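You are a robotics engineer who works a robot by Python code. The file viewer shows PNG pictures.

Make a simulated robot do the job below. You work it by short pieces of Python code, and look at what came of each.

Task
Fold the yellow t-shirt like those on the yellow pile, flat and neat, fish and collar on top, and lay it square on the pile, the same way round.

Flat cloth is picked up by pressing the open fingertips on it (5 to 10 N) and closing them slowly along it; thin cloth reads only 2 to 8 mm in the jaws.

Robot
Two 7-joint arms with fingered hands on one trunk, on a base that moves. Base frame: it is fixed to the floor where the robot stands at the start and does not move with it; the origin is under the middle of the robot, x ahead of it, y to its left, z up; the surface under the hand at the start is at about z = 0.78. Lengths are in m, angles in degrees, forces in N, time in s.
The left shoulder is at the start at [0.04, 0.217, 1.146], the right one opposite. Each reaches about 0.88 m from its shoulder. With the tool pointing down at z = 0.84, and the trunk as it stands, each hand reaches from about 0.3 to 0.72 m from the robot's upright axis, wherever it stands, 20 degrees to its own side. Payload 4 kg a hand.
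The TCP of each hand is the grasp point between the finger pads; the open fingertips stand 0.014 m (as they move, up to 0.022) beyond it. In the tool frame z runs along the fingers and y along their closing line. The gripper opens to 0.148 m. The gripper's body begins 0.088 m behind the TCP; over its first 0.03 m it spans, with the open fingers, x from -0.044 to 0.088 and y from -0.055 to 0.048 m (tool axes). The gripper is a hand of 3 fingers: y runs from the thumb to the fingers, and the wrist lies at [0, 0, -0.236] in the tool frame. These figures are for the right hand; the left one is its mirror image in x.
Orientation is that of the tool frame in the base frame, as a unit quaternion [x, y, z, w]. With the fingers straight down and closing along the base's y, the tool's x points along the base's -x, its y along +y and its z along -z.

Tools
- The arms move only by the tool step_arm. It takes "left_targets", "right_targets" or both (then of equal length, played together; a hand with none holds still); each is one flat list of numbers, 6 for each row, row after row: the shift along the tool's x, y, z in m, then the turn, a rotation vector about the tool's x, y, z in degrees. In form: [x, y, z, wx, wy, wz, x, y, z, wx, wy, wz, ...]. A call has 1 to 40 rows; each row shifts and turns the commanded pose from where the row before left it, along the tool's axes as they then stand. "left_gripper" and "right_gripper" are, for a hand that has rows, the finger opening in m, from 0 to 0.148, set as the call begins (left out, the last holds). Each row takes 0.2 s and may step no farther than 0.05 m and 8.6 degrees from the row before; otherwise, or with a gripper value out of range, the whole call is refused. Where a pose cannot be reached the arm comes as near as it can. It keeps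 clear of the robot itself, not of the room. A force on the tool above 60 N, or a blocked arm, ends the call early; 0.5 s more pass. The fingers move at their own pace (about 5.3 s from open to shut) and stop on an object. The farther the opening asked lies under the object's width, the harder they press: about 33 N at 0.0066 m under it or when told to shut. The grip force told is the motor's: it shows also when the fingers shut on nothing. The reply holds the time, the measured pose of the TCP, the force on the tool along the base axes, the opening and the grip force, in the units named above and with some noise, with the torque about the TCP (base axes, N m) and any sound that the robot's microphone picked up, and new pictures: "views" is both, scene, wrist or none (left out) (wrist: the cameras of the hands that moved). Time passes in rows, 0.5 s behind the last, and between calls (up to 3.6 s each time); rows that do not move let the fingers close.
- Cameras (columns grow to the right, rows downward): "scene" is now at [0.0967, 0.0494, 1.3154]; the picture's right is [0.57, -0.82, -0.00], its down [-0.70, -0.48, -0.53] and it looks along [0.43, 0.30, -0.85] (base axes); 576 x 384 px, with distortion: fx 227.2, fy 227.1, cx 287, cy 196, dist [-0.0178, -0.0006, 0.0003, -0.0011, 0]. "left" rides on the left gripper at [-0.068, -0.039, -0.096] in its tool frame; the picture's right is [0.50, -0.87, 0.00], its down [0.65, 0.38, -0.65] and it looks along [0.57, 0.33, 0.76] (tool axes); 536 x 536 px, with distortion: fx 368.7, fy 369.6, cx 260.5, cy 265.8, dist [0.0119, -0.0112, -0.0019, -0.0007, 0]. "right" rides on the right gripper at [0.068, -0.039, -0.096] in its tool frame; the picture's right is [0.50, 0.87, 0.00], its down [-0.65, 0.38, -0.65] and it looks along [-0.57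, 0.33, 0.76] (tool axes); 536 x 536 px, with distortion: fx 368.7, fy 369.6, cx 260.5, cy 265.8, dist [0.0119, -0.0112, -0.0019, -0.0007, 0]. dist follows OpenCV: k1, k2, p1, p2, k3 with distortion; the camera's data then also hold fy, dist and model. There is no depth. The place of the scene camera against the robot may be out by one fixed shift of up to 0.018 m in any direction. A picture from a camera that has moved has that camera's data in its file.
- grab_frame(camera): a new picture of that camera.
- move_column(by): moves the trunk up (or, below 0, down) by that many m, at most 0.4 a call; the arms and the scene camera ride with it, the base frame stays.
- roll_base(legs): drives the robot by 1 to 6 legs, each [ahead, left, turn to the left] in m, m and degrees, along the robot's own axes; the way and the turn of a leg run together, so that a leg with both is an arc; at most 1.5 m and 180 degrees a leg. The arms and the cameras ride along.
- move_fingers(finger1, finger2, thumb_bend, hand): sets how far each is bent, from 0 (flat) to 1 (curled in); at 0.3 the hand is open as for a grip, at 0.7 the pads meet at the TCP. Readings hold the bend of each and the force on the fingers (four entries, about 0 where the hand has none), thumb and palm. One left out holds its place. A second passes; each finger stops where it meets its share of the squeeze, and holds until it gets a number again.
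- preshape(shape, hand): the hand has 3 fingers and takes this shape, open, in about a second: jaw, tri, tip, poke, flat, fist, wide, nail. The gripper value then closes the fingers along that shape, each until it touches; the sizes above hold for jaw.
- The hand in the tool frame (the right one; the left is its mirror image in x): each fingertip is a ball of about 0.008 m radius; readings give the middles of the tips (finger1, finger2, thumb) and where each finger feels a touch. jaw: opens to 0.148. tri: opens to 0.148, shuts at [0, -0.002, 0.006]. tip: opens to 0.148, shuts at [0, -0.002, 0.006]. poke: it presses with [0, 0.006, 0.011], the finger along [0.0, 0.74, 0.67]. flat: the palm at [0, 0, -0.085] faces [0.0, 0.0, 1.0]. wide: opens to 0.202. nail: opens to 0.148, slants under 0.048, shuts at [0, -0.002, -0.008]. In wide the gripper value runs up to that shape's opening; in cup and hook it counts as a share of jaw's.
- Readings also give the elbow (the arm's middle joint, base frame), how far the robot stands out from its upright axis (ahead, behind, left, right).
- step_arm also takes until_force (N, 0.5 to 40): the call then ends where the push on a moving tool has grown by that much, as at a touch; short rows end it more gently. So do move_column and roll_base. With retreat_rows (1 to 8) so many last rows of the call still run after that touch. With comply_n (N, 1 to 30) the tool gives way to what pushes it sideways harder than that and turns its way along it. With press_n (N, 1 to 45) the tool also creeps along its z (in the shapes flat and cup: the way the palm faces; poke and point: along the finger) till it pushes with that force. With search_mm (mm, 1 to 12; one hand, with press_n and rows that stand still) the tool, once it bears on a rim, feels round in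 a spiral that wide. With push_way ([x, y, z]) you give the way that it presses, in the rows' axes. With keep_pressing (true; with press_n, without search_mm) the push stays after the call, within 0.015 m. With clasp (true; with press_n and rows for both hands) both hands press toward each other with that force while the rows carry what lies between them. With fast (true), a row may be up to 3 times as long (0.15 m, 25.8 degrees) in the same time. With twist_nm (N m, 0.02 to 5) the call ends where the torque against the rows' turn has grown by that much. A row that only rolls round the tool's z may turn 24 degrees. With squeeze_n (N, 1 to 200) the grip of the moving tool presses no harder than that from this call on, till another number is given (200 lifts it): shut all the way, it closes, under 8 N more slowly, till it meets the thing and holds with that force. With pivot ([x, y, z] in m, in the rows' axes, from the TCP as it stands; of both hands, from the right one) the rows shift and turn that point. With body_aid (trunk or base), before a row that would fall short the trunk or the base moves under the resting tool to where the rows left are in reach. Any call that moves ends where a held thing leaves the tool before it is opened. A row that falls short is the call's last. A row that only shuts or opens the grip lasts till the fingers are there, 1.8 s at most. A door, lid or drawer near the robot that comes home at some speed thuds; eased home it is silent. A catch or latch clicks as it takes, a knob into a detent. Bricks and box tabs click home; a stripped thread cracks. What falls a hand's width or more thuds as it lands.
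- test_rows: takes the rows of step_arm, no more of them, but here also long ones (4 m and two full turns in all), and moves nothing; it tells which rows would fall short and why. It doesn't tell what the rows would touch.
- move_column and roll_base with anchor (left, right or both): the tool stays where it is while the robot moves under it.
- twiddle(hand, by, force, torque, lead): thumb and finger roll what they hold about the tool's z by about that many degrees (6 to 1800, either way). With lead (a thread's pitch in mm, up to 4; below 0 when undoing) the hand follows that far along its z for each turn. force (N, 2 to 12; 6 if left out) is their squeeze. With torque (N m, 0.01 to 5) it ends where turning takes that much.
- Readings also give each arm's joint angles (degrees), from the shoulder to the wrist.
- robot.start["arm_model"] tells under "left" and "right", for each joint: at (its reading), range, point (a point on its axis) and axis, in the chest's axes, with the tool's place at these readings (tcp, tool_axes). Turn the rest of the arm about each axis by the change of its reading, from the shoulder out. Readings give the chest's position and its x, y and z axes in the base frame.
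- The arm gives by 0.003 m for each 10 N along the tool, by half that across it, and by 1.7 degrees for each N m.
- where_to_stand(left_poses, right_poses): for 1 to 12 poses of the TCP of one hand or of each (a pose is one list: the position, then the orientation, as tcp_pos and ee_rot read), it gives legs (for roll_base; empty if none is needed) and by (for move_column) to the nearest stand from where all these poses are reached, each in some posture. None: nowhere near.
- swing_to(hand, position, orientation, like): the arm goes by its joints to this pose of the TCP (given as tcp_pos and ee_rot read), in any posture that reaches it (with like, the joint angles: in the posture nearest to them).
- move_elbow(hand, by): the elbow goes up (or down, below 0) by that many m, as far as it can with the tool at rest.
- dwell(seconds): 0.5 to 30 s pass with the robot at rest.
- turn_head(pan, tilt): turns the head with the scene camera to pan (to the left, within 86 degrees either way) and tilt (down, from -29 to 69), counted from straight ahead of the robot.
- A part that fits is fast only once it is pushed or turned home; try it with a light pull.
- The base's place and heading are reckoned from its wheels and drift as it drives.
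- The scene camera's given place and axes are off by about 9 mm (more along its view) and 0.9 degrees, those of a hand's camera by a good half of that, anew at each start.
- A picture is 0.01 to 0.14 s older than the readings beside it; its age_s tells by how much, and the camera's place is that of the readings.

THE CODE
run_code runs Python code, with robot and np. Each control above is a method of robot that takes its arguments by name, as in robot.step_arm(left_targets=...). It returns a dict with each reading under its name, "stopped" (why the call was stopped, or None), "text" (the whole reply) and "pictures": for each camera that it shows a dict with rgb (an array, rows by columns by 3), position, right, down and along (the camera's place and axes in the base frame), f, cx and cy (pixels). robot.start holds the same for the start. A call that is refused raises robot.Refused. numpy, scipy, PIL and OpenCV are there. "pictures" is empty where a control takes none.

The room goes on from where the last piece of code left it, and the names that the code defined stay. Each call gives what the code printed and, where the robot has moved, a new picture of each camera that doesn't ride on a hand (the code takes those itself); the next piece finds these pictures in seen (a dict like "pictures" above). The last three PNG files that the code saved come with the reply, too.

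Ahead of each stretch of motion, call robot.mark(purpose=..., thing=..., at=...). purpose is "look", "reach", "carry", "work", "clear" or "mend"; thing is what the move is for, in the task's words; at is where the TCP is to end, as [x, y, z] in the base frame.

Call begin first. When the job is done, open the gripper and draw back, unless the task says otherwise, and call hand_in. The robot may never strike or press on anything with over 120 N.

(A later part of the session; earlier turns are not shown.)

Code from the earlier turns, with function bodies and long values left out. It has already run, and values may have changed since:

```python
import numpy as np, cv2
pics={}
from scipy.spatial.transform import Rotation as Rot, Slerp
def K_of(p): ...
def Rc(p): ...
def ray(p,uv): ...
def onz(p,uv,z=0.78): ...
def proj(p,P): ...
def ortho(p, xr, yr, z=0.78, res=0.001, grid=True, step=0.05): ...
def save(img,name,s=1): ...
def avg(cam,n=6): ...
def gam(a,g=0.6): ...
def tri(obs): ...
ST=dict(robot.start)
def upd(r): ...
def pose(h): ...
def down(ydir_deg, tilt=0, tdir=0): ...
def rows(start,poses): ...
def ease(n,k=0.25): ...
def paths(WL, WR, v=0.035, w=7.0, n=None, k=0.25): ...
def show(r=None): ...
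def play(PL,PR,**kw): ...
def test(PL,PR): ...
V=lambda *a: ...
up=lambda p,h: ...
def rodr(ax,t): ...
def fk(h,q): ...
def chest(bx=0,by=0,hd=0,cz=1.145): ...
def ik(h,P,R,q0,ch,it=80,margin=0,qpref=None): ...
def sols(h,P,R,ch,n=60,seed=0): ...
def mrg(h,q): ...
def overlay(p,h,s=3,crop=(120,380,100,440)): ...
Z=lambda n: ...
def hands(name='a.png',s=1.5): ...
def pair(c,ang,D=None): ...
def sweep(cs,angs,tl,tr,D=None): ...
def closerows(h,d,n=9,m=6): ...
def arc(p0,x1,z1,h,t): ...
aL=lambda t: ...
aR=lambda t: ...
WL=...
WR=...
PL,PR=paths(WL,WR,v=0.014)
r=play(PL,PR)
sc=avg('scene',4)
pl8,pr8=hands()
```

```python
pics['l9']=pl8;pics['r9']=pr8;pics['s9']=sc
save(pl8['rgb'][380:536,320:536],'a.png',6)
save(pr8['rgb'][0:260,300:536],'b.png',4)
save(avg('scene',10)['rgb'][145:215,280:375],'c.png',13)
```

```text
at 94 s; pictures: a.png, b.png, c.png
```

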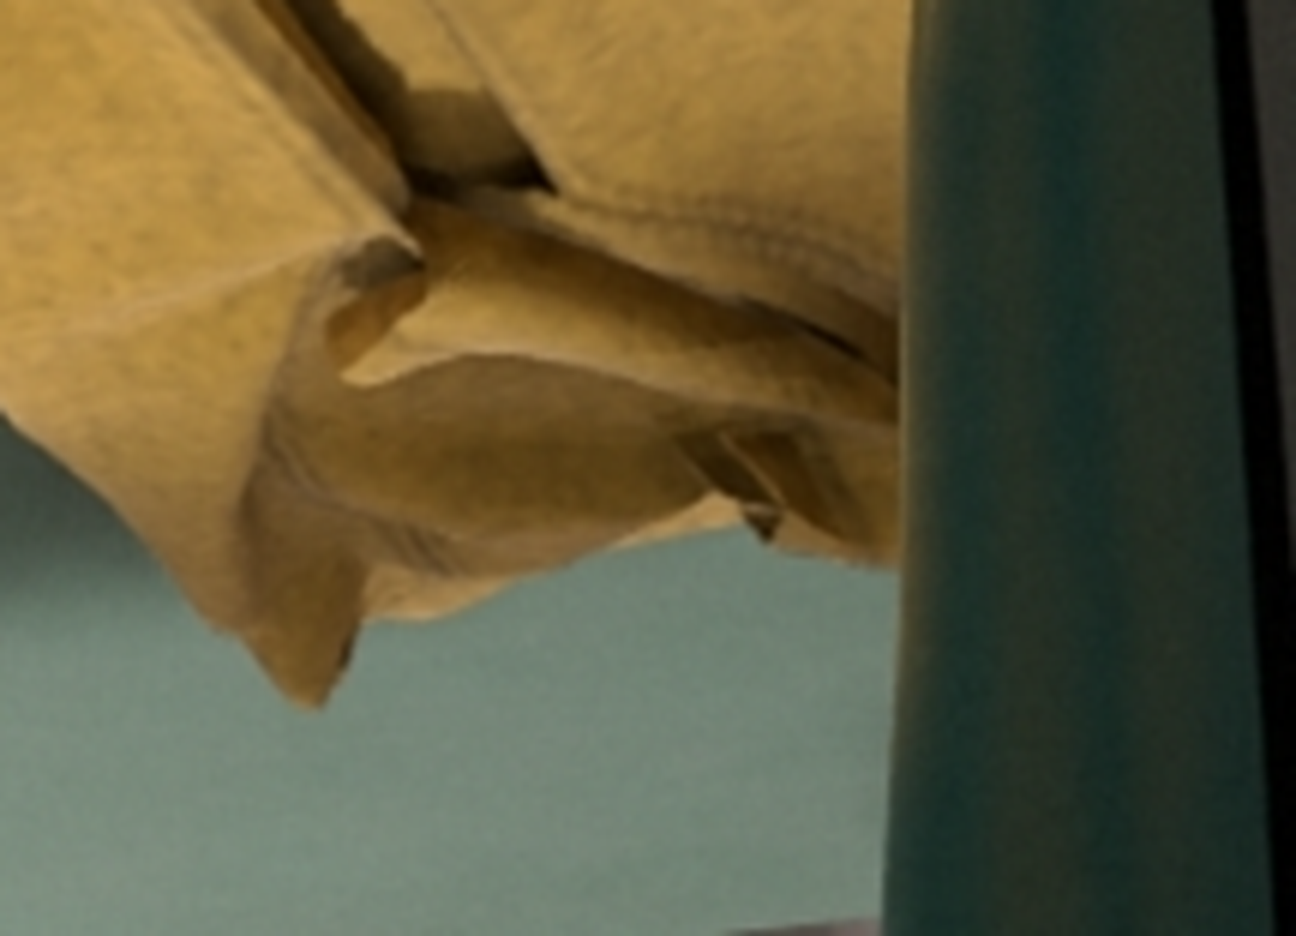

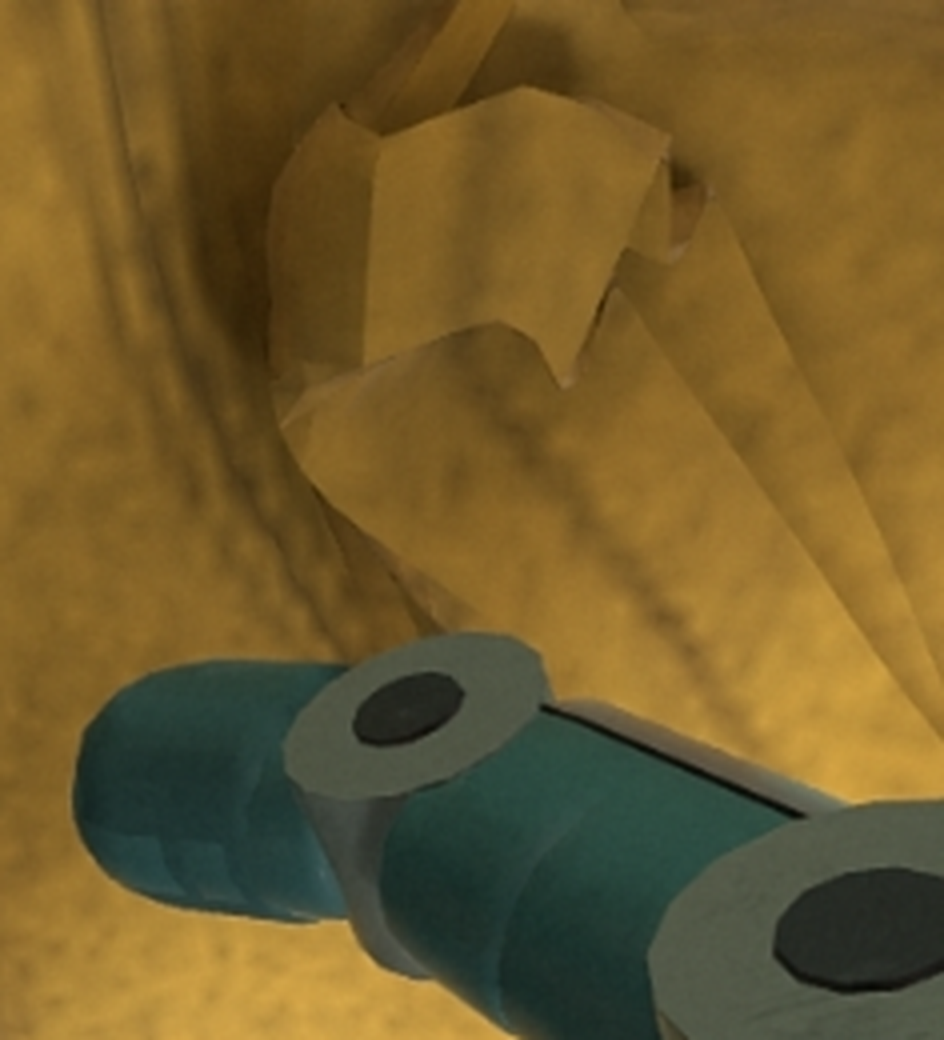

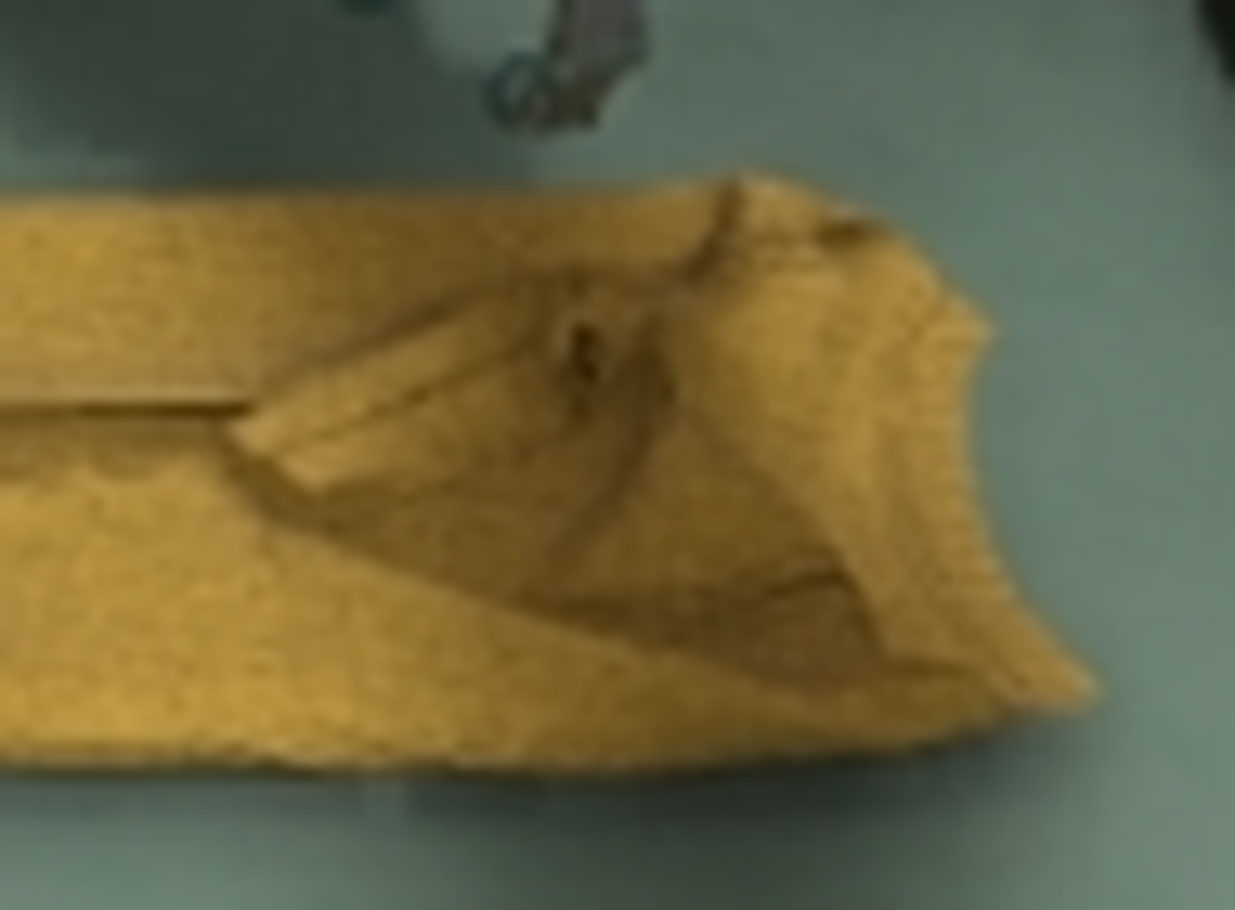

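```python
s9=pics['s9'];l9=pics['l9'];r9=pics['r9']
Lp=lambda u,v:np.array([u/6+320-.42,v/6+380-.42]);Sp=lambda u,v:np.array([u/13+280-.46,v/13+145-.46]);Rp=lambda u,v:np.array([u/4+300-.375,v/4-.375])
print('cuff corner',tri([(l9,Lp(345,383)),(s9,Sp(315,487))]))
print('armpit',tri([(l9,Lp(420,262)),(s9,Sp(232,450))]))
print('collar tip',tri([(l9,Lp(315,705)),(s9,Sp(1095,690))]))
print('tuft',tri([(r9,Rp(565,385)),(s9,Sp(565,335))]), tri([(r9,Rp(565,385)),(l9,Lp(725,440))]))
print('A armpit',tri([(l9,Lp(555,190)),(s9,Sp(255,405))]))
save(s9['rgb'][110:185,365:460],'a.png',12)
save(pics['s4']['rgb'][0:30,280:520],'b.png',5)
```

```text
cuff corner (array([ 0.62270688, -0.04939904,  0.81280696]), [array([-2.3, -1.6]), array([ 0.3, -0.7])])
armpit (array([ 0.64074583, -0.03120893,  0.80617665]), [array([-3.1, -2. ]), array([ 0.4, -0.8])])
collar tip (array([ 0.56633076, -0.21881993,  0.80417845]), [array([1.3, 1.1]), array([-0.3,  0.6])])
tuft (array([ 0.66585533, -0.11193442,  0.81419054]), [array([-2.9,  6.4]), array([0.6, 0.3])]) (array([ 0.66561353, -0.11218837,  0.80926038]), [array([-4.7,  0.6]), array([-1.5,  0.7])])
A armpit (array([ 0.66139448, -0.03723339,  0.79846197]), [array([-2.3, -1.5]), array([ 0.3, -0.6])])
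at 94 s; pictures: a.png, b.png
```

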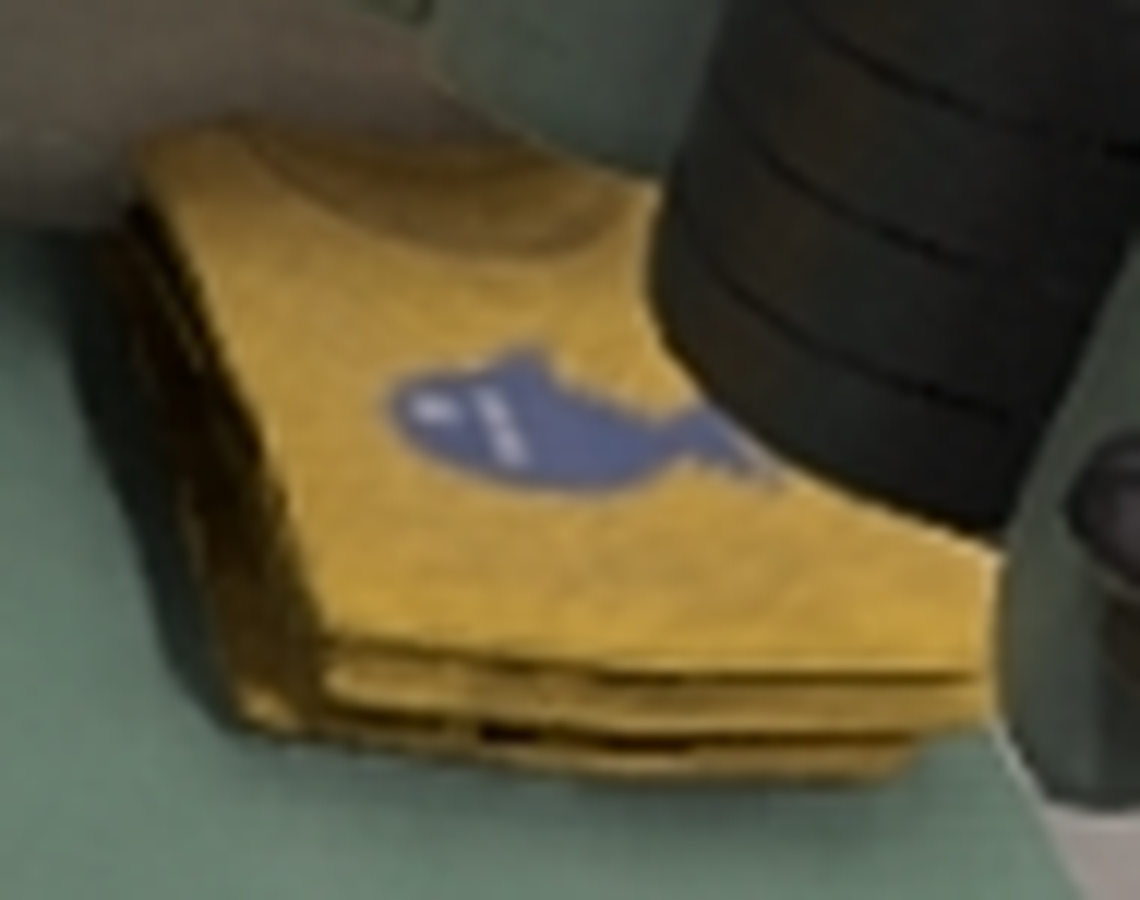

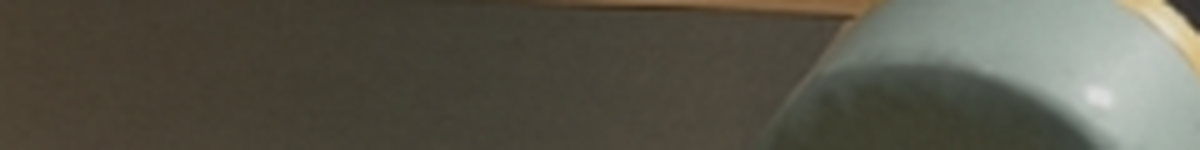

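```python
cap=np.array([[130,383],[140,345],[160,315],[190,286],[222,277],[350,277],[382,286],[412,315],[432,350],[440,383]])
print((onz(s9,cap,0.98)[:,:2]-[0.05,-0.004]).round(3).tolist())
def tl(yaw,tx=0,ty=0):
    # tool down with tool-y at azimuth yaw, leaned so that it points tx deg toward +x and ty deg toward +y
    d=V(np.tan(np.radians(tx)),np.tan(np.radians(ty)),0);m=np.degrees(np.arctan(np.linalg.norm(d)))
    return down(yaw,m,np.degrees(np.arctan2(d[1],d[0])))
def segd(a,b,c,d):
    t=np.linspace(0,1,12)[:,None];P=a+(b-a)*t;Q=c+(d-c)*t
    return np.linalg.norm(P[:,None]-Q[None],axis=2).min()
def track(h,poses,ch,q0):
    q=np.array(q0,float);out=[]
    for P,R in poses:
        q,e,pts=ik(h,P,R,q,ch,margin=4);out.append((q.copy(),e,pts))
    return out
qL0=[85,50,-97,100,115,-95,-60];qR0=[85,20,-100,80,-115,95,20]
def step3(tend=35,vv=7):
    ys=[(0.225,0.797,0),(0.15,0.90,8),(0.02,0.96,18),(-0.10,0.90,28),(-0.19,0.825,tend)]
    L=[(V(0.585,y,z),tl(270,vv+6,t)) for y,z,t in ys];R=[(V(0.713,y,z),tl(270,-vv+6*(t>0),t)) for y,z,t in ys]
    return L,R
L,R=step3()
for hd in(20,35,50,65):
  for by in(-0.3,-0.2,-0.1,0.0):
    bx=0.305+0.058*by-0.275
    c=chest(bx,by,hd,1.12)
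    a=track('left',L,c,qL0);b=track('right',R,c,qR0)
    print(hd,by,'L',[round(x[1],3) for x in a],'R',[round(x[1],3) for x in b])
```

```text
[[0.107, 0.191], [0.146, 0.193], [0.181, 0.179], [0.22, 0.148], [0.234, 0.103], [0.234, -0.09], [0.221, -0.135], [0.182, -0.167], [0.141, -0.18], [0.108, -0.177]]
20 -0.3 L [np.float64(0.0), np.float64(0.0), np.float64(0.0), np.float64(0.0), np.float64(0.028)] R [np.float64(0.27), np.float64(0.184), np.float64(0.093), np.float64(0.005), np.float64(0.0)]
20 -0.2 L [np.float64(0.0), np.float64(0.0), np.float64(0.0), np.float64(0.0), np.float64(0.124)] R [np.float64(0.2), np.float64(0.124), np.float64(0.035), np.float64(0.027), np.float64(0.039)]
20 -0.1 L [np.float64(0.0), np.float64(0.0), np.float64(0.0), np.float64(0.07), np.float64(0.229)] R [np.float64(0.147), np.float64(0.065), np.float64(0.013), np.float64(0.048), np.float64(0.045)]
20 0.0 L [np.float64(0.0), np.float64(0.0), np.float64(0.032), np.float64(0.143), np.float64(0.309)] R [np.float64(0.084), np.float64(0.003), np.float64(0.0), np.float64(0.0), np.float64(0.0)]
35 -0.3 L [np.float64(0.048), np.float64(0.001), np.float64(0.08), np.float64(0.208), np.float64(0.3)] R [np.float64(0.227), np.float64(0.142), np.float64(0.037), np.float64(0.038), np.float64(0.061)]
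35 -0.2 L [np.float64(0.003), np.float64(0.0), np.float64(0.0), np.float64(0.129), np.float64(0.257)] R [np.float64(0.159), np.float64(0.072), np.float64(0.019), np.float64(0.069), np.float64(0.076)]
35 -0.1 L [np.float64(0.0), np.float64(0.0), np.float64(0.076), np.float64(0.203), np.float64(0.259)] R [np.float64(0.091), np.float64(0.003), np.float64(0.0), np.float64(0.0), np.float64(0.0)]
35 0.0 L [np.float64(0.0), np.float64(0.0), np.float64(0.168), np.float64(0.235), np.float64(0.313)] R [np.float64(0.032), np.float64(0.041), np.float64(0.083), np.float64(0.091), np.float64(0.064)]
50 -0.3 L [np.float64(0.101), np.float64(0.142), np.float64(0.077), np.float64(0.189), np.float64(0.312)] R [np.float64(0.176), np.float64(0.088), np.float64(0.016), np.float64(0.077), np.float64(0.094)]
50 -0.2 L [np.float64(0.051), np.float64(0.045), np.float64(0.14), np.float64(0.199), np.float64(0.273)] R [np.float64(0.104), np.float64(0.013), np.float64(0.06), np.float64(0.103), np.float64(0.103)]
50 -0.1 L [np.float64(0.046), np.float64(0.082), np.float64(0.216), np.float64(0.245), np.float64(0.346)] R [np.float64(0.038), np.float64(0.0), np.float64(0.0), np.float64(0.0), np.float64(0.0)]
50 0.0 L [np.float64(0.065), np.float64(0.145), np.float64(0.267), np.float64(0.338), np.float64(0.401)] R [np.float64(0.0), np.float64(0.0), np.float64(0.0), np.float64(0.0), np.float64(0.0)]
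65 -0.3 L [np.float64(0.149), np.float64(0.153), np.float64(0.224), np.float64(0.231), np.float64(0.372)] R [np.float64(0.124), np.float64(0.035), np.float64(0.0), np.float64(0.0), np.float64(0.0)]
65 -0.2 L [np.float64(0.142), np.float64(0.183), np.float64(0.284), np.float64(0.282), np.float64(0.37)] R [np.float64(0.057), np.float64(0.0), np.float64(0.0), np.float64(0.0), np.float64(0.0)]
65 -0.1 L [np.float64(0.151), np.float64(0.216), np.float64(0.332), np.float64(0.319), np.float64(0.338)] R [np.float64(0.0), np.float64(0.0), np.float64(0.0), np.float64(0.0), np.float64(0.0)]
65 0.0 L [np.float64(0.199), np.float64(0.183), np.float64(0.298), np.float64(0.355), np.float64(0.357)] R [np.float64(0.0), np.float64(0.0), np.float64(0.0), np.float64(0.0), np.float64(0.0)]
at 94 s; pictures: none, as the robot has not moved
```

```python
def best(h,P,R,c,seeds):
    b=None
    for s in seeds:
        q,e,pts=ik(h,P,R,s,c,margin=3,it=50)
        if b is None or e<b[1]: b=(q,e,pts)
        if e<1e-3: break
    return b
SL=[[85,30,-97,90,115,-95,-160],[85,30,-97,90,115,-95,100],[70,10,-70,70,120,-120,-150]]
SR=[[85,20,-100,70,-115,95,-50],[70,10,-70,70,-140,120,-50]]
for hd in(0,10,20,30):
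  for (z,t) in((0.797,0),(0.885,20),(0.825,35)):
    line=''
    for dy in np.arange(-0.15,0.31,0.05):
        c=chest(0.035,0,hd,1.10)
        a=best('left',V(0.585,dy,z),tl(270,10,t),c,SL);b=best('right',V(0.713,dy,z),tl(270,-4,t),c,SR)
        ok=('L' if a[1]<1e-3 else '-')+('R' if b[1]<1e-3 else '-')
        d=segd(a[2][3],a[2][5],b[2][3],b[2][5])
        line+=f' {dy:.2f}:{ok}({d:.2f})'
    print(hd,z,t,line)
```

```text
0 0.797 0  -0.15:L-(0.02) -0.10:L-(0.03) -0.05:L-(0.04) 0.00:L-(0.08) 0.05:L-(0.09) 0.10:L-(0.10) 0.15:L-(0.11) 0.20:L-(0.13) 0.25:L-(0.15) 0.30:L-(0.18)
0 0.885 20  -0.15:--(0.05) -0.10:L-(0.01) -0.05:L-(0.01) 0.00:L-(0.03) 0.05:L-(0.04) 0.10:L-(0.08) 0.15:L-(0.09) 0.20:L-(0.09) 0.25:L-(0.11) 0.30:L-(0.13)
0 0.825 35  -0.15:--(0.11) -0.10:--(0.07) -0.05:--(0.03) 0.00:L-(0.03) 0.05:L-(0.04) 0.10:L-(0.06) 0.15:L-(0.07) 0.20:L-(0.08) 0.25:L-(0.09) 0.30:L-(0.10)
10 0.797 0  -0.15:-R(0.12) -0.10:LR(0.09) -0.05:LR(0.08) 0.00:L-(0.06) 0.05:L-(0.09) 0.10:L-(0.10) 0.15:L-(0.11) 0.20:L-(0.11) 0.25:L-(0.12) 0.30:L-(0.14)
10 0.885 20  -0.15:-R(0.18) -0.10:-R(0.14) -0.05:-R(0.10) 0.00:LR(0.09) 0.05:LR(0.08) 0.10:L-(0.06) 0.15:L-(0.09) 0.20:L-(0.10) 0.25:L-(0.11) 0.30:L-(0.11)
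10 0.825 35  -0.15:-R(0.22) -0.10:-R(0.18) -0.05:-R(0.15) 0.00:-R(0.11) 0.05:LR(0.08) 0.10:LR(0.07) 0.15:L-(0.05) 0.20:L-(0.09) 0.25:L-(0.10) 0.30:L-(0.09)
20 0.797 0  -0.15:-R(0.20) -0.10:-R(0.17) -0.05:-R(0.14) 0.00:LR(0.12) 0.05:LR(0.11) 0.10:L-(0.09) 0.15:L-(0.11) 0.20:L-(0.12) 0.25:L-(0.12) 0.30:L-(0.12)
20 0.885 20  -0.15:-R(0.26) -0.10:-R(0.23) -0.05:-R(0.19) 0.00:-R(0.16) 0.05:-R(0.12) 0.10:LR(0.12) 0.15:LR(0.11) 0.20:L-(0.07) 0.25:L-(0.11) 0.30:L-(0.12)
20 0.825 35  -0.15:-R(0.29) -0.10:-R(0.26) -0.05:-R(0.23) 0.00:-R(0.20) 0.05:-R(0.16) 0.10:-R(0.12) 0.15:LR(0.11) 0.20:LR(0.10) 0.25:L-(0.07) 0.30:L-(0.11)
30 0.797 0  -0.15:-R(0.28) -0.10:-R(0.25) -0.05:-R(0.22) 0.00:-R(0.18) 0.05:-R(0.15) 0.10:LR(0.14) 0.15:LR(0.12) 0.20:L-(0.12) 0.25:L-(0.12) 0.30:L-(0.13)
30 0.885 20  -0.15:-R(0.34) -0.10:-R(0.30) -0.05:-R(0.27) 0.00:-R(0.24) 0.05:-R(0.20) 0.10:-R(0.17) 0.15:LR(0.14) 0.20:LR(0.13) 0.25:LR(0.11) 0.30:L-(0.12)
30 0.825 35  -0.15:-R(0.37) -0.10:-R(0.33) -0.05:-R(0.31) 0.00:-R(0.28) 0.05:-R(0.24) 0.10:-R(0.20) 0.15:-R(0.17) 0.20:-R(0.14) 0.25:LR(0.13) 0.30:LR(0.11)
at 94 s; pictures: none, as the robot has not moved
```

```python
d=V(0.82,0.57,0);M=V(0.642,-0.078,0)
Rb=down(215,20,35)
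WR=[pose('right'),(M-0.006*d+V(0,0,0.862),Rb),(M-0.008*d+V(0,0,0.83),Rb)]
_,PR=paths(None,WR,v=0.03);test(None,PR)
robot.mark(purpose='mend',thing='yellow t-shirt: turned-back cuff of the folded sleeve',at=[0.696,-0.041,0.82])
r=play(None,PR);show(r)
a=avg('right',3);sc=avg('scene',4)
save(a['rgb'],'a.png',2);save(sc['rgb'][110:240,240:400],'b.png',7)
```

```text
every row is in reach
stopped: None t 98.3
left [0.6622, 0.2219, 0.8622] z-axis [-0.01  0.   -1.  ] F [0.2, 0.2, -0.4] open 0.041 grip 0.1 q [87.1, 29.5, -93.2, 68.0, 121.2, -102.2, -109.6] elb [0.423, 0.37, 1.128]
right [0.6364, -0.082, 0.8298] z-axis [ 0.28  0.19 -0.94] F [0.0, 0.4, -0.5] open 0.0393 grip 0.0 q [89.4, 27.2, -106.0, 92.6, -122.0, 67.2, 17.8] elb [0.429, -0.357, 1.134]
base [0.0496, -0.0039, 0.3] chest [0.0567, 0.0005, 1.1454]
   right joints allow a turn about the tool's z of : [190.0, -200.0]
at 98 s; pictures: scene, a.png, b.png
```

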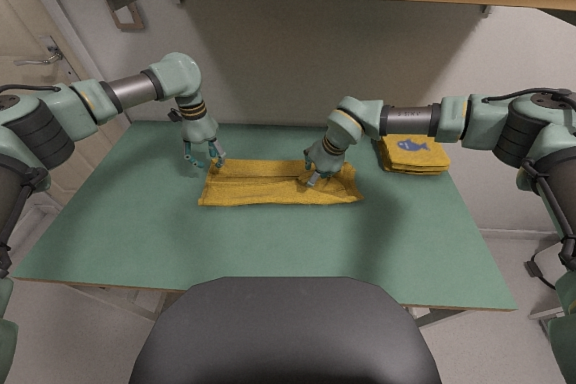

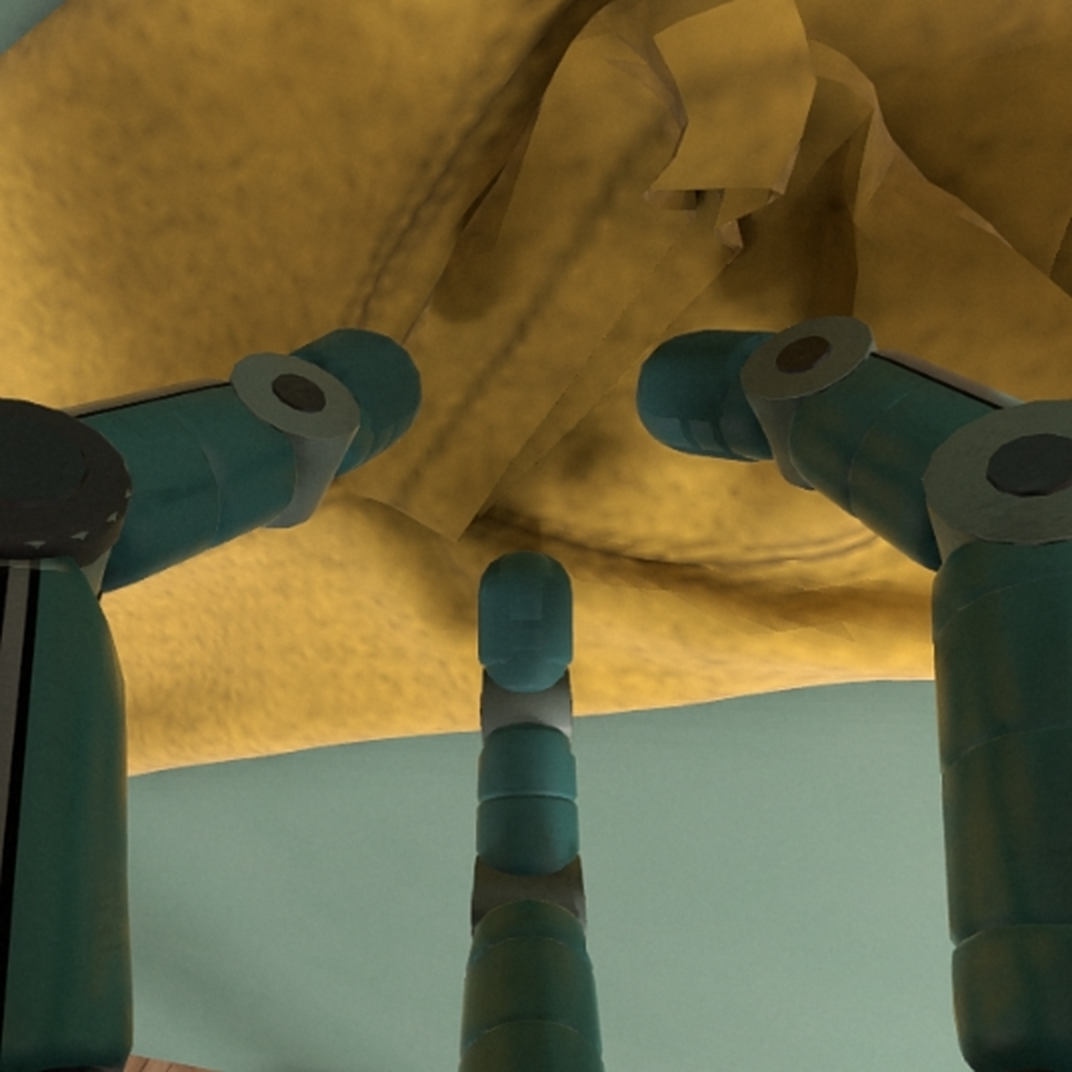

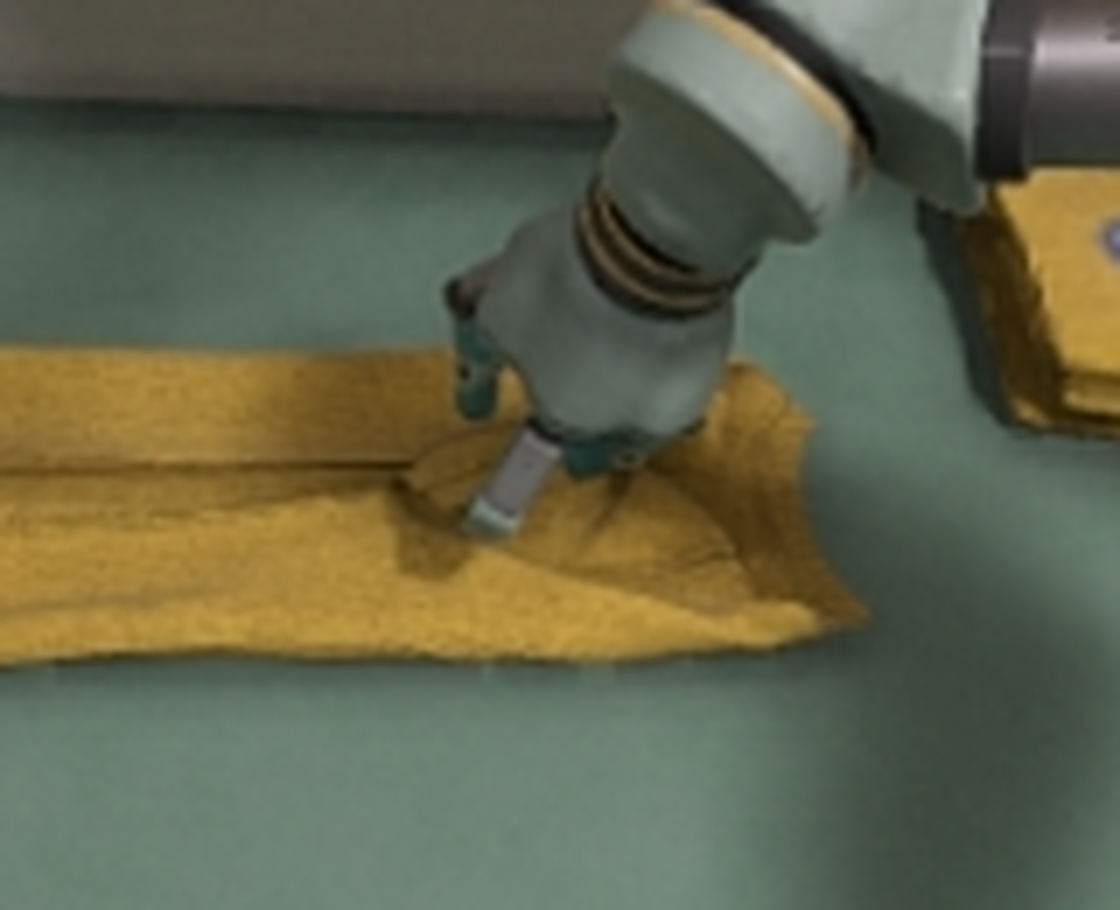

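```python
WR=[pose('right'),(M-0.007*d+V(0,0,0.8135),Rb),(M+0.02*d+V(0,0,0.8135),Rb),(M+0.05*d+V(0,0,0.815),Rb),(M+0.072*d+V(0,0,0.818),Rb),(M+0.085*d+V(0,0,0.862),Rb)]
_,PR=paths(None,WR,v=0.011,k=0.15);print(len(PR))
r=play(None,PR);show(r)
sc=avg('scene',4);save(sc['rgb'][120:240,170:400],'b.png',6)
pl8,pr8=hands()
save(pl8['rgb'][380:536,320:536],'c.png',5)
```

```text
15
stopped: None t 101.8
left [0.6622, 0.2223, 0.8621] z-axis [-0.01  0.   -1.  ] F [0.0, 0.5, -0.8] open 0.041 grip 0.1 q [87.1, 29.5, -93.2, 68.0, 121.2, -102.2, -109.6] elb [0.422, 0.371, 1.128]
right [0.7112, -0.0289, 0.8614] z-axis [ 0.28  0.2  -0.94] F [-0.2, -0.2, 0.1] open 0.0393 grip 0.0 q [90.0, 14.2, -102.5, 68.1, -112.0, 69.5, 2.0] elb [0.452, -0.277, 1.14]
base [0.0496, -0.0039, 0.3] chest [0.0569, 0.0009, 1.1454]
   right joints allow a turn about the tool's z of : [190.0, -170.0]
at 102 s; pictures: scene, b.png, a.png, c.png
```

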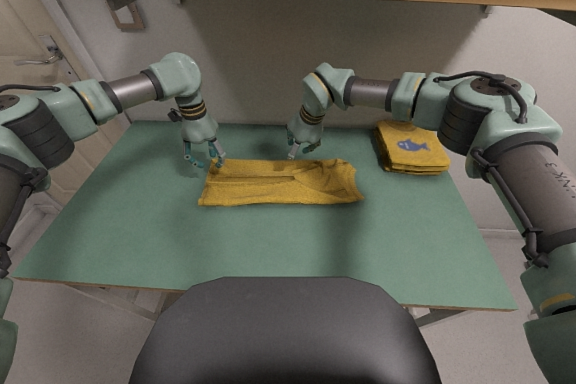

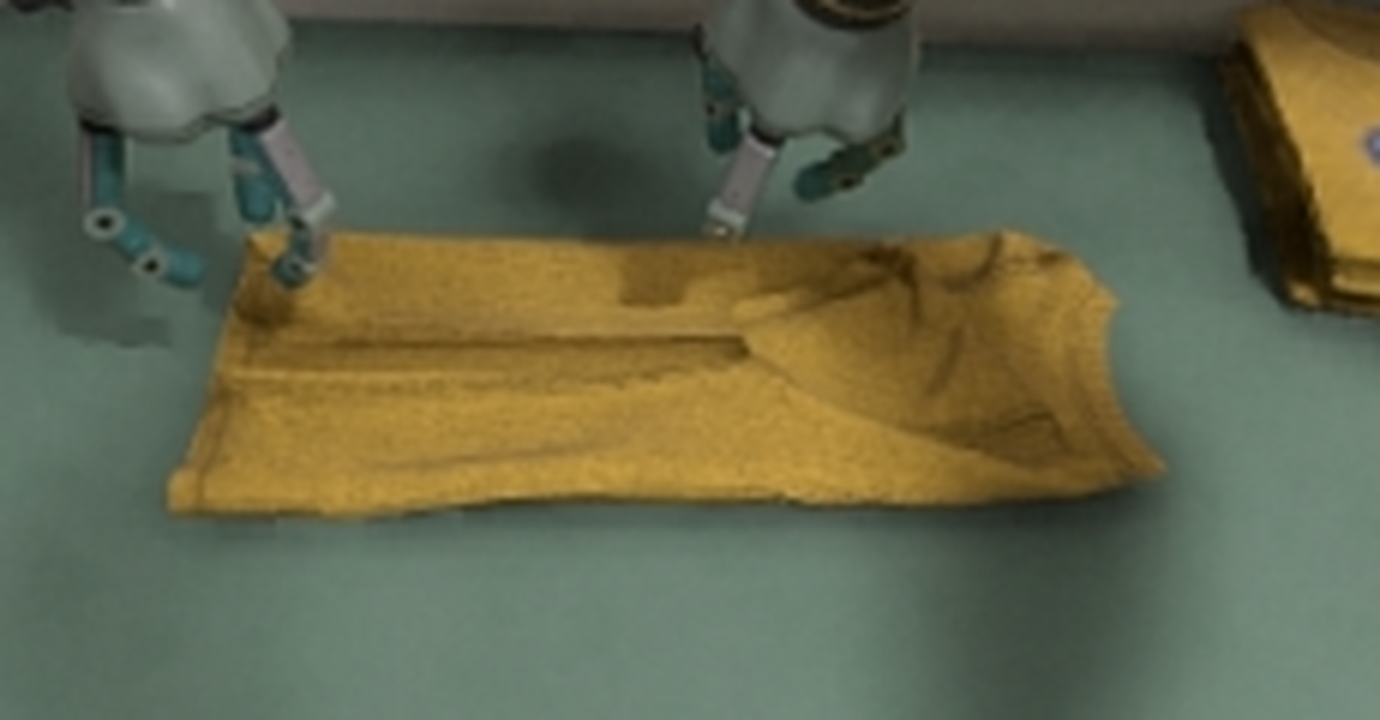

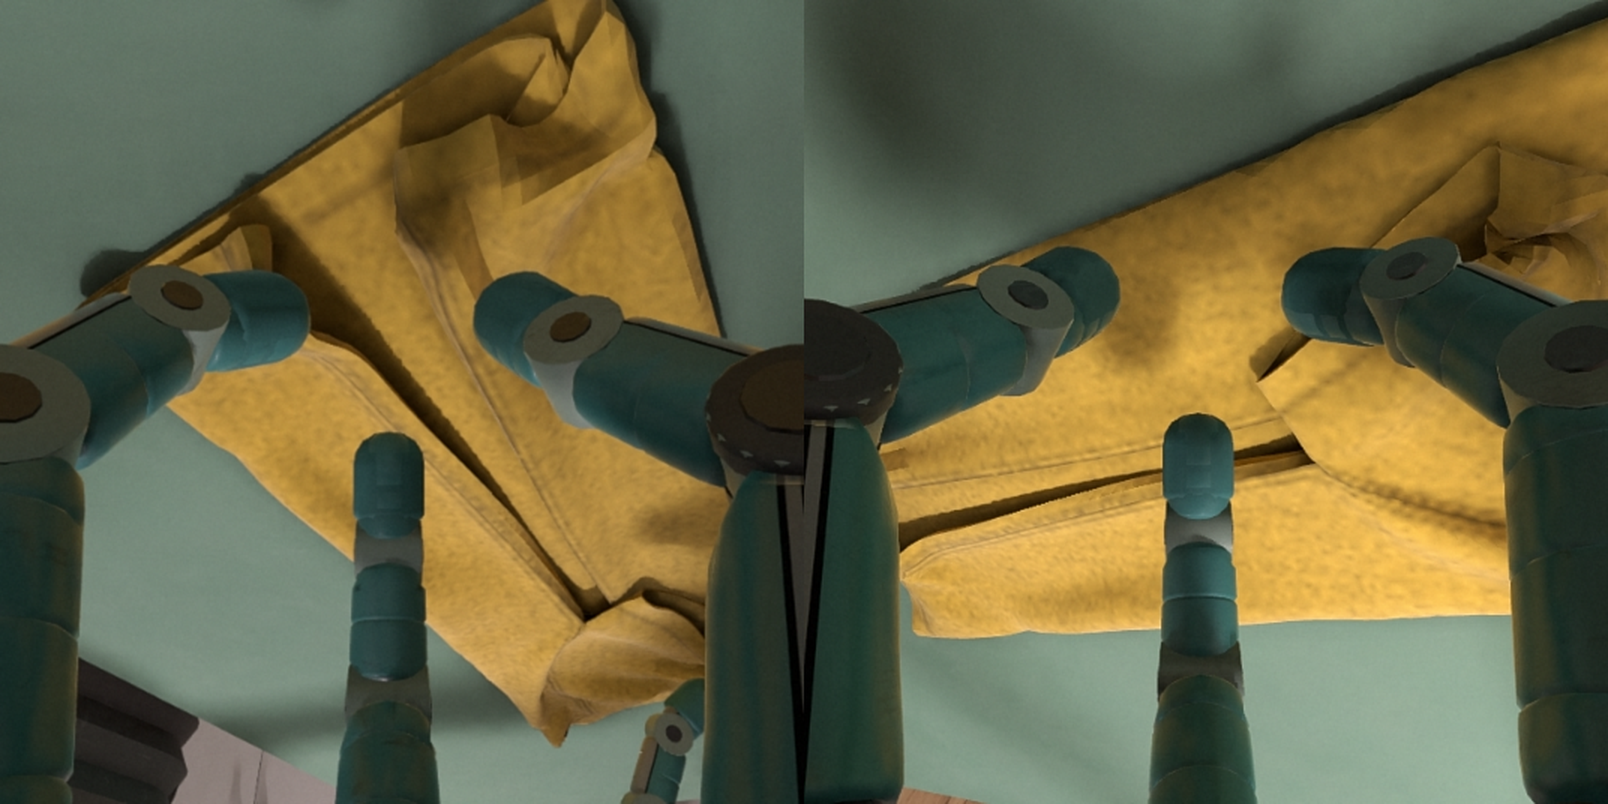

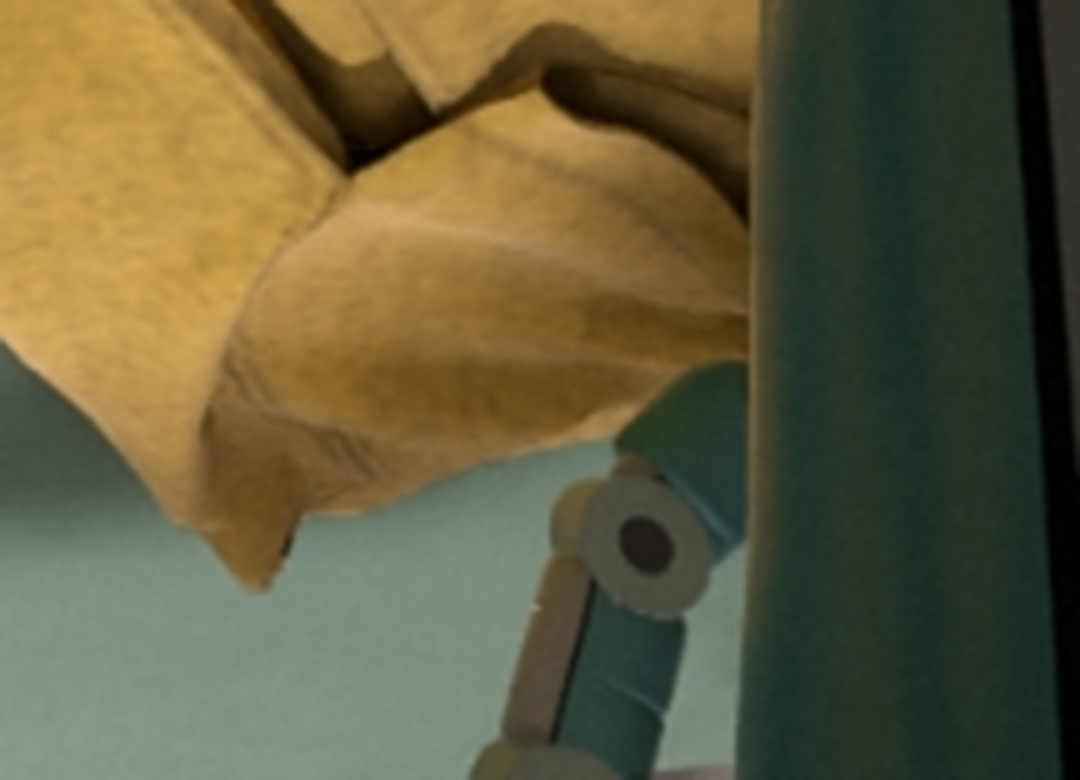

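```python
pics['s10']=sc
def caps(h,q,c):
    x,T,pts,_=fk(h,q);c0,Cm=c;P=pts@Cm.T+c0;x=Cm@x+c0;z=Cm@T[:,2]
    return [(P[1],P[3],0.065),(P[3],P[4],0.065),(P[4],P[5],0.05),(P[5],P[5]+1e-4,0.075),(P[5],x-0.14*z,0.042),(x-0.12*z,x-0.05*z,0.055)]
def clear(qa,qb,c):
    return min(segd(a,b,e,f)-r1-r2 for a,b,r1 in caps('left',qa,c) for e,f,r2 in caps('right',qb,c))
SL=[[85,30,-97,90,115,-95,-130],[70,10,-70,70,120,-120,-130],[85,0,-97,70,115,-70,-130]]
SR=[[85,20,-100,70,-115,95,-10],[70,10,-70,70,-140,120,-10]]
cases={'Lpinch':((0.797,4,0),None),'Rpinch':((0.805,25,0),(0.797,0,0)),'mid':((0.885,22,5),(0.885,0,20)),'end':((0.825,20,15),(0.825,0,35)),'scoop':((0.80,12,-20),(0.80,-3,-17))}
for hd in(30,40,50):
  for nm,(l,rr) in cases.items():
    line=''
    for dy in np.arange(0.0,0.41,0.05):
        c=chest(0.03,0,hd,1.11)
        a=best('left',V(0.586,dy,l[0]),tl(270,l[1],l[2]),c,SL)
        s='L' if a[1]<1e-3 else '-'
        if rr:
            b=best('right',V(0.713,dy,rr[0]),tl(270,rr[1],rr[2]),c,SR);s+='R' if b[1]<1e-3 else '-'
            if s=='LR': s+=f'({clear(a[0],b[0],c):.2f})'
        line+=f' {dy:.2f}:{s}'
    print(hd,nm,line)
```

```text
30 Lpinch  0.00:- 0.05:- 0.10:- 0.15:L 0.20:L 0.25:L 0.30:L 0.35:L 0.40:L
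30 Rpinch  0.00:-R 0.05:LR(0.04) 0.10:LR(0.04) 0.15:LR(0.04) 0.20:L- 0.25:L- 0.30:L- 0.35:L- 0.40:L-
30 mid  0.00:-R 0.05:LR(0.04) 0.10:LR(0.04) 0.15:LR(0.04) 0.20:LR(0.04) 0.25:LR(0.04) 0.30:L- 0.35:L- 0.40:L-
30 end  0.00:-R 0.05:-R 0.10:LR(0.03) 0.15:LR(0.03) 0.20:LR(0.03) 0.25:LR(0.03) 0.30:LR(0.03) 0.35:L- 0.40:L-
30 scoop  0.00:LR(0.03) 0.05:LR(0.03) 0.10:L- 0.15:L- 0.20:L- 0.25:L- 0.30:L- 0.35:L- 0.40:--
40 Lpinch  0.00:- 0.05:- 0.10:- 0.15:- 0.20:- 0.25:- 0.30:- 0.35:- 0.40:-
40 Rpinch  0.00:-R 0.05:-R 0.10:-R 0.15:LR(0.04) 0.20:LR(0.04) 0.25:LR(0.02) 0.30:L- 0.35:L- 0.40:L-
40 mid  0.00:-R 0.05:-R 0.10:-R 0.15:LR(0.04) 0.20:LR(0.04) 0.25:LR(0.04) 0.30:LR(0.04) 0.35:L- 0.40:L-
40 end  0.00:-R 0.05:-R 0.10:-R 0.15:-R 0.20:LR(0.03) 0.25:LR(0.03) 0.30:LR(0.03) 0.35:LR(0.03) 0.40:L-
40 scoop  0.00:-R 0.05:-R 0.10:-R 0.15:LR(0.03) 0.20:L- 0.25:L- 0.30:-- 0.35:-- 0.40:--
50 Lpinch  0.00:- 0.05:- 0.10:- 0.15:- 0.20:- 0.25:- 0.30:- 0.35:- 0.40:-
50 Rpinch  0.00:-R 0.05:-R 0.10:-R 0.15:-R 0.20:-R 0.25:LR(0.04) 0.30:LR(0.04) 0.35:L- 0.40:L-
50 mid  0.00:-R 0.05:-R 0.10:-R 0.15:-R 0.20:-R 0.25:-R 0.30:LR(0.04) 0.35:LR(0.04) 0.40:L-
50 end  0.00:-R 0.05:-R 0.10:-R 0.15:-R 0.20:-R 0.25:-R 0.30:-R 0.35:-R 0.40:-R
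50 scoop  0.00:-R 0.05:-R 0.10:-R 0.15:-R 0.20:-R 0.25:-- 0.30:-- 0.35:-- 0.40:--
at 102 s; pictures: none, as the robot has not moved
```

```python
SL=[[85,30,-97,90,115,-95,-20],[70,10,-70,70,120,-120,-20],[85,0,-97,70,115,-70,-20]]
def rel(P,R,b):
    # pose as it would be for the robot's present stand, were the robot at stand b
    x,y,hd=ST['robot x, y, heading'];Rz=Rot.from_euler('z',hd-b[2],degrees=True)
    return Rz.apply(P-V(b[0],b[1],0))+V(x,y,0),Rz*R
for hd,by in((28,0.085),(30,0.07),(32,0.06)):
    b0=(0.04,by,hd);b1=(0.025,by-0.255,hd)
    seq=[(b0,(V(.575,.227,.87),tl(270,4,0)),(V(.71,.03,.87),tl(240,8,15))),
         (b0,(V(.575,.227,.797),tl(270,4,0)),(V(.71,.03,.87),tl(240,8,15))),
         (b0,(V(.587,.217,.81),tl(270,28,0)),(V(.722,.227,.86),tl(270,0,0))),
         (b0,(V(.587,.217,.81),tl(270,28,0)),(V(.722,.227,.797),tl(270,0,0))),
         (b0,(V(.587,.217,.81),tl(270,28,0)),(V(.710,.217,.797),tl(270,0,0))),
         (b0,(V(.587,.165,.905),tl(270,30,0)),(V(.710,.165,.905),tl(270,3,30))),
         (b1,(V(.587,-.09,.905),tl(270,30,0)),(V(.710,-.09,.905),tl(270,3,30))),
         (b1,(V(.587,-.165,.825),tl(270,32,0)),(V(.710,-.165,.825),tl(270,3,35)))]
    print(hd,by)
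    for b,l,rr in seq:
        c=chest(*b,1.145);a=best('left',*l,c,SL);e=best('right',*rr,c,SR)
        print('  ',a[0].round(0),round(a[1],3),e[0].round(0),round(e[1],3),round(clear(a[0],e[0],c),3))
    test([rel(*l,b) for b,l,rr in seq],[rel(*rr,b) for b,l,rr in seq])
```

```text
28 0.085
   [ 88.  -9. -95.  60. 118. -98. -18.] 0.0 [  86.   59.  -94.   89. -112.   78.  -24.] 0.0 0.134
   [ 79. -10. -96.  56. 109. -93. -23.] 0.0 [  86.   59.  -94.   89. -112.   78.  -24.] 0.0 0.139
   [ 77.  -0. -97.  84.  76. -80.  -2.] 0.0 [  89.   14. -105.   38. -108.   97.  -68.] 0.0 0.058
   [ 77.  -0. -97.  84.  76. -80.  -2.] 0.0 [  83.   11. -104.   30. -108.   91.  -70.] 0.0 0.04
   [ 77.  -0. -97.  84.  76. -80.  -2.] 0.0 [  83.   16. -104.   43. -109.   90.  -62.] 0.0 0.036
   [ 89.  -6. -96.  87.  86. -86.   6.] 0.0 [  84.   47.  -87.   79. -100.   72.  -54.] 0.0 0.038
   [ 88.  -7. -95.  83.  86. -85.   3.] 0.0 [ 84.  45. -87.  74. -98.  73. -58.] 0.0 0.038
   [  78.  -18. -100.   73.   74.  -82.    7.] 0.0 [ 72.  54. -84.  74. -88.  62. -70.] 0.0 0.04
every row is in reach
30 0.07
   [ 87. -10. -95.  58. 118. -99. -22.] 0.0 [  86.   60.  -94.   90. -113.   78.  -22.] 0.0 0.134
   [ 79. -11. -96.  53. 109. -93. -26.] 0.0 [  86.   60.  -94.   90. -113.   78.  -22.] 0.0 0.139
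   [ 77.  -1. -96.  82.  76. -79.  -6.] 0.0 [  89.   15. -105.   38. -108.   97.  -67.] 0.0 0.058
   [ 77.  -1. -96.  82.  76. -79.  -6.] 0.0 [  82.   12. -103.   30. -108.   91.  -69.] 0.0 0.044
   [ 77.  -1. -96.  82.  76. -79.  -6.] 0.0 [  83.   17. -103.   43. -109.   90.  -61.] 0.0 0.036
   [ 88.  -6. -95.  86.  86. -86.   3.] 0.0 [  84.   48.  -87.   80. -100.   71.  -52.] 0.0 0.038
   [ 88.  -8. -94.  82.  86. -85.  -0.] 0.0 [ 84.  47. -87.  75. -99.  72. -56.] 0.0 0.038
   [ 78. -18. -99.  73.  73. -81.   4.] 0.0 [ 72.  56. -84.  76. -89.  60. -67.] 0.0 0.04
every row is in reach
32 0.06
   [ 87. -12. -94.  55. 118. -99. -24.] 0.0 [  86.   62.  -94.   92. -114.   78.  -20.] 0.0 0.134
   [ 79. -13. -95.  50. 109. -93. -29.] 0.0 [  86.   62.  -94.   92. -114.   78.  -20.] 0.0 0.139
   [ 76.  -2. -96.  80.  76. -79.  -9.] 0.0 [  89.   17. -105.   39. -108.   96.  -66.] 0.0 0.058
   [ 76.  -2. -96.  80.  76. -79.  -9.] 0.0 [  83.   14. -103.   33. -108.   91.  -67.] 0.0 0.049
   [ 76.  -2. -96.  80.  76. -79.  -9.] 0.0 [  83.   19. -103.   44. -109.   90.  -59.] 0.0 0.036
   [ 88.  -7. -95.  85.  86. -85.   0.] 0.0 [  84.   50.  -87.   81. -101.   71.  -50.] 0.0 0.038
   [ 87.  -9. -94.  80.  86. -84.  -3.] 0.0 [ 84.  49. -87.  76. -99.  72. -54.] 0.0 0.038
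   [ 77. -19. -99.  72.  73. -80.   2.] 0.0 [ 72.  58. -85.  77. -89.  59. -65.] 0.0 0.04
every row is in reach
at 102 s; pictures: scene
```

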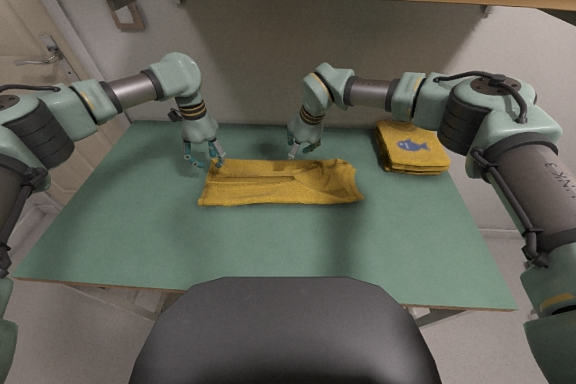

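```python
robot.mark(purpose='reach',thing='yellow t-shirt: hem corners for the half fold',at=[0.575,0.227,0.80])
RL3=tl(270,3,0)
PL,_=paths([pose('left'),(V(.575,.227,.862),RL3)],None,v=0.03)
r=play(PL,None)
r=upd(robot.roll_base(legs=[[-0.009,0.094,0],[0,0,27.7]],anchor='both'));show(r)
r=upd(robot.turn_head(pan=-20,tilt=50))
sc=avg('scene',4);save(sc['rgb'],'b.png',2.5)
pl8,pr8=hands()
save(ortho(pl8,(0.50,0.78),(0.0,0.32),z=0.79,res=0.0004,step=0.02),'c.png')
```

```text
stopped: None t 112.5
left [0.5715, 0.2345, 0.8615] z-axis [ 0.05  0.   -1.  ] F [0.2, 0.5, 0.0] open 0.041 grip 0.1 q [90.8, -10.3, -102.2, 60.2, 122.3, -92.4, -19.5] elb [0.328, 0.392, 1.146]
right [0.712, -0.0184, 0.862] z-axis [ 0.28  0.2  -0.94] F [-0.2, -0.1, 0.1] open 0.0393 grip 0.2 q [93.8, 68.1, -106.4, 99.6, -119.4, 69.1, 8.7] elb [0.48, -0.285, 1.15]
base [0.0445, 0.0943, 28.5] chest [0.0464, 0.0957, 1.1466]
at 114 s; pictures: scene, b.png, a.png, c.png
```

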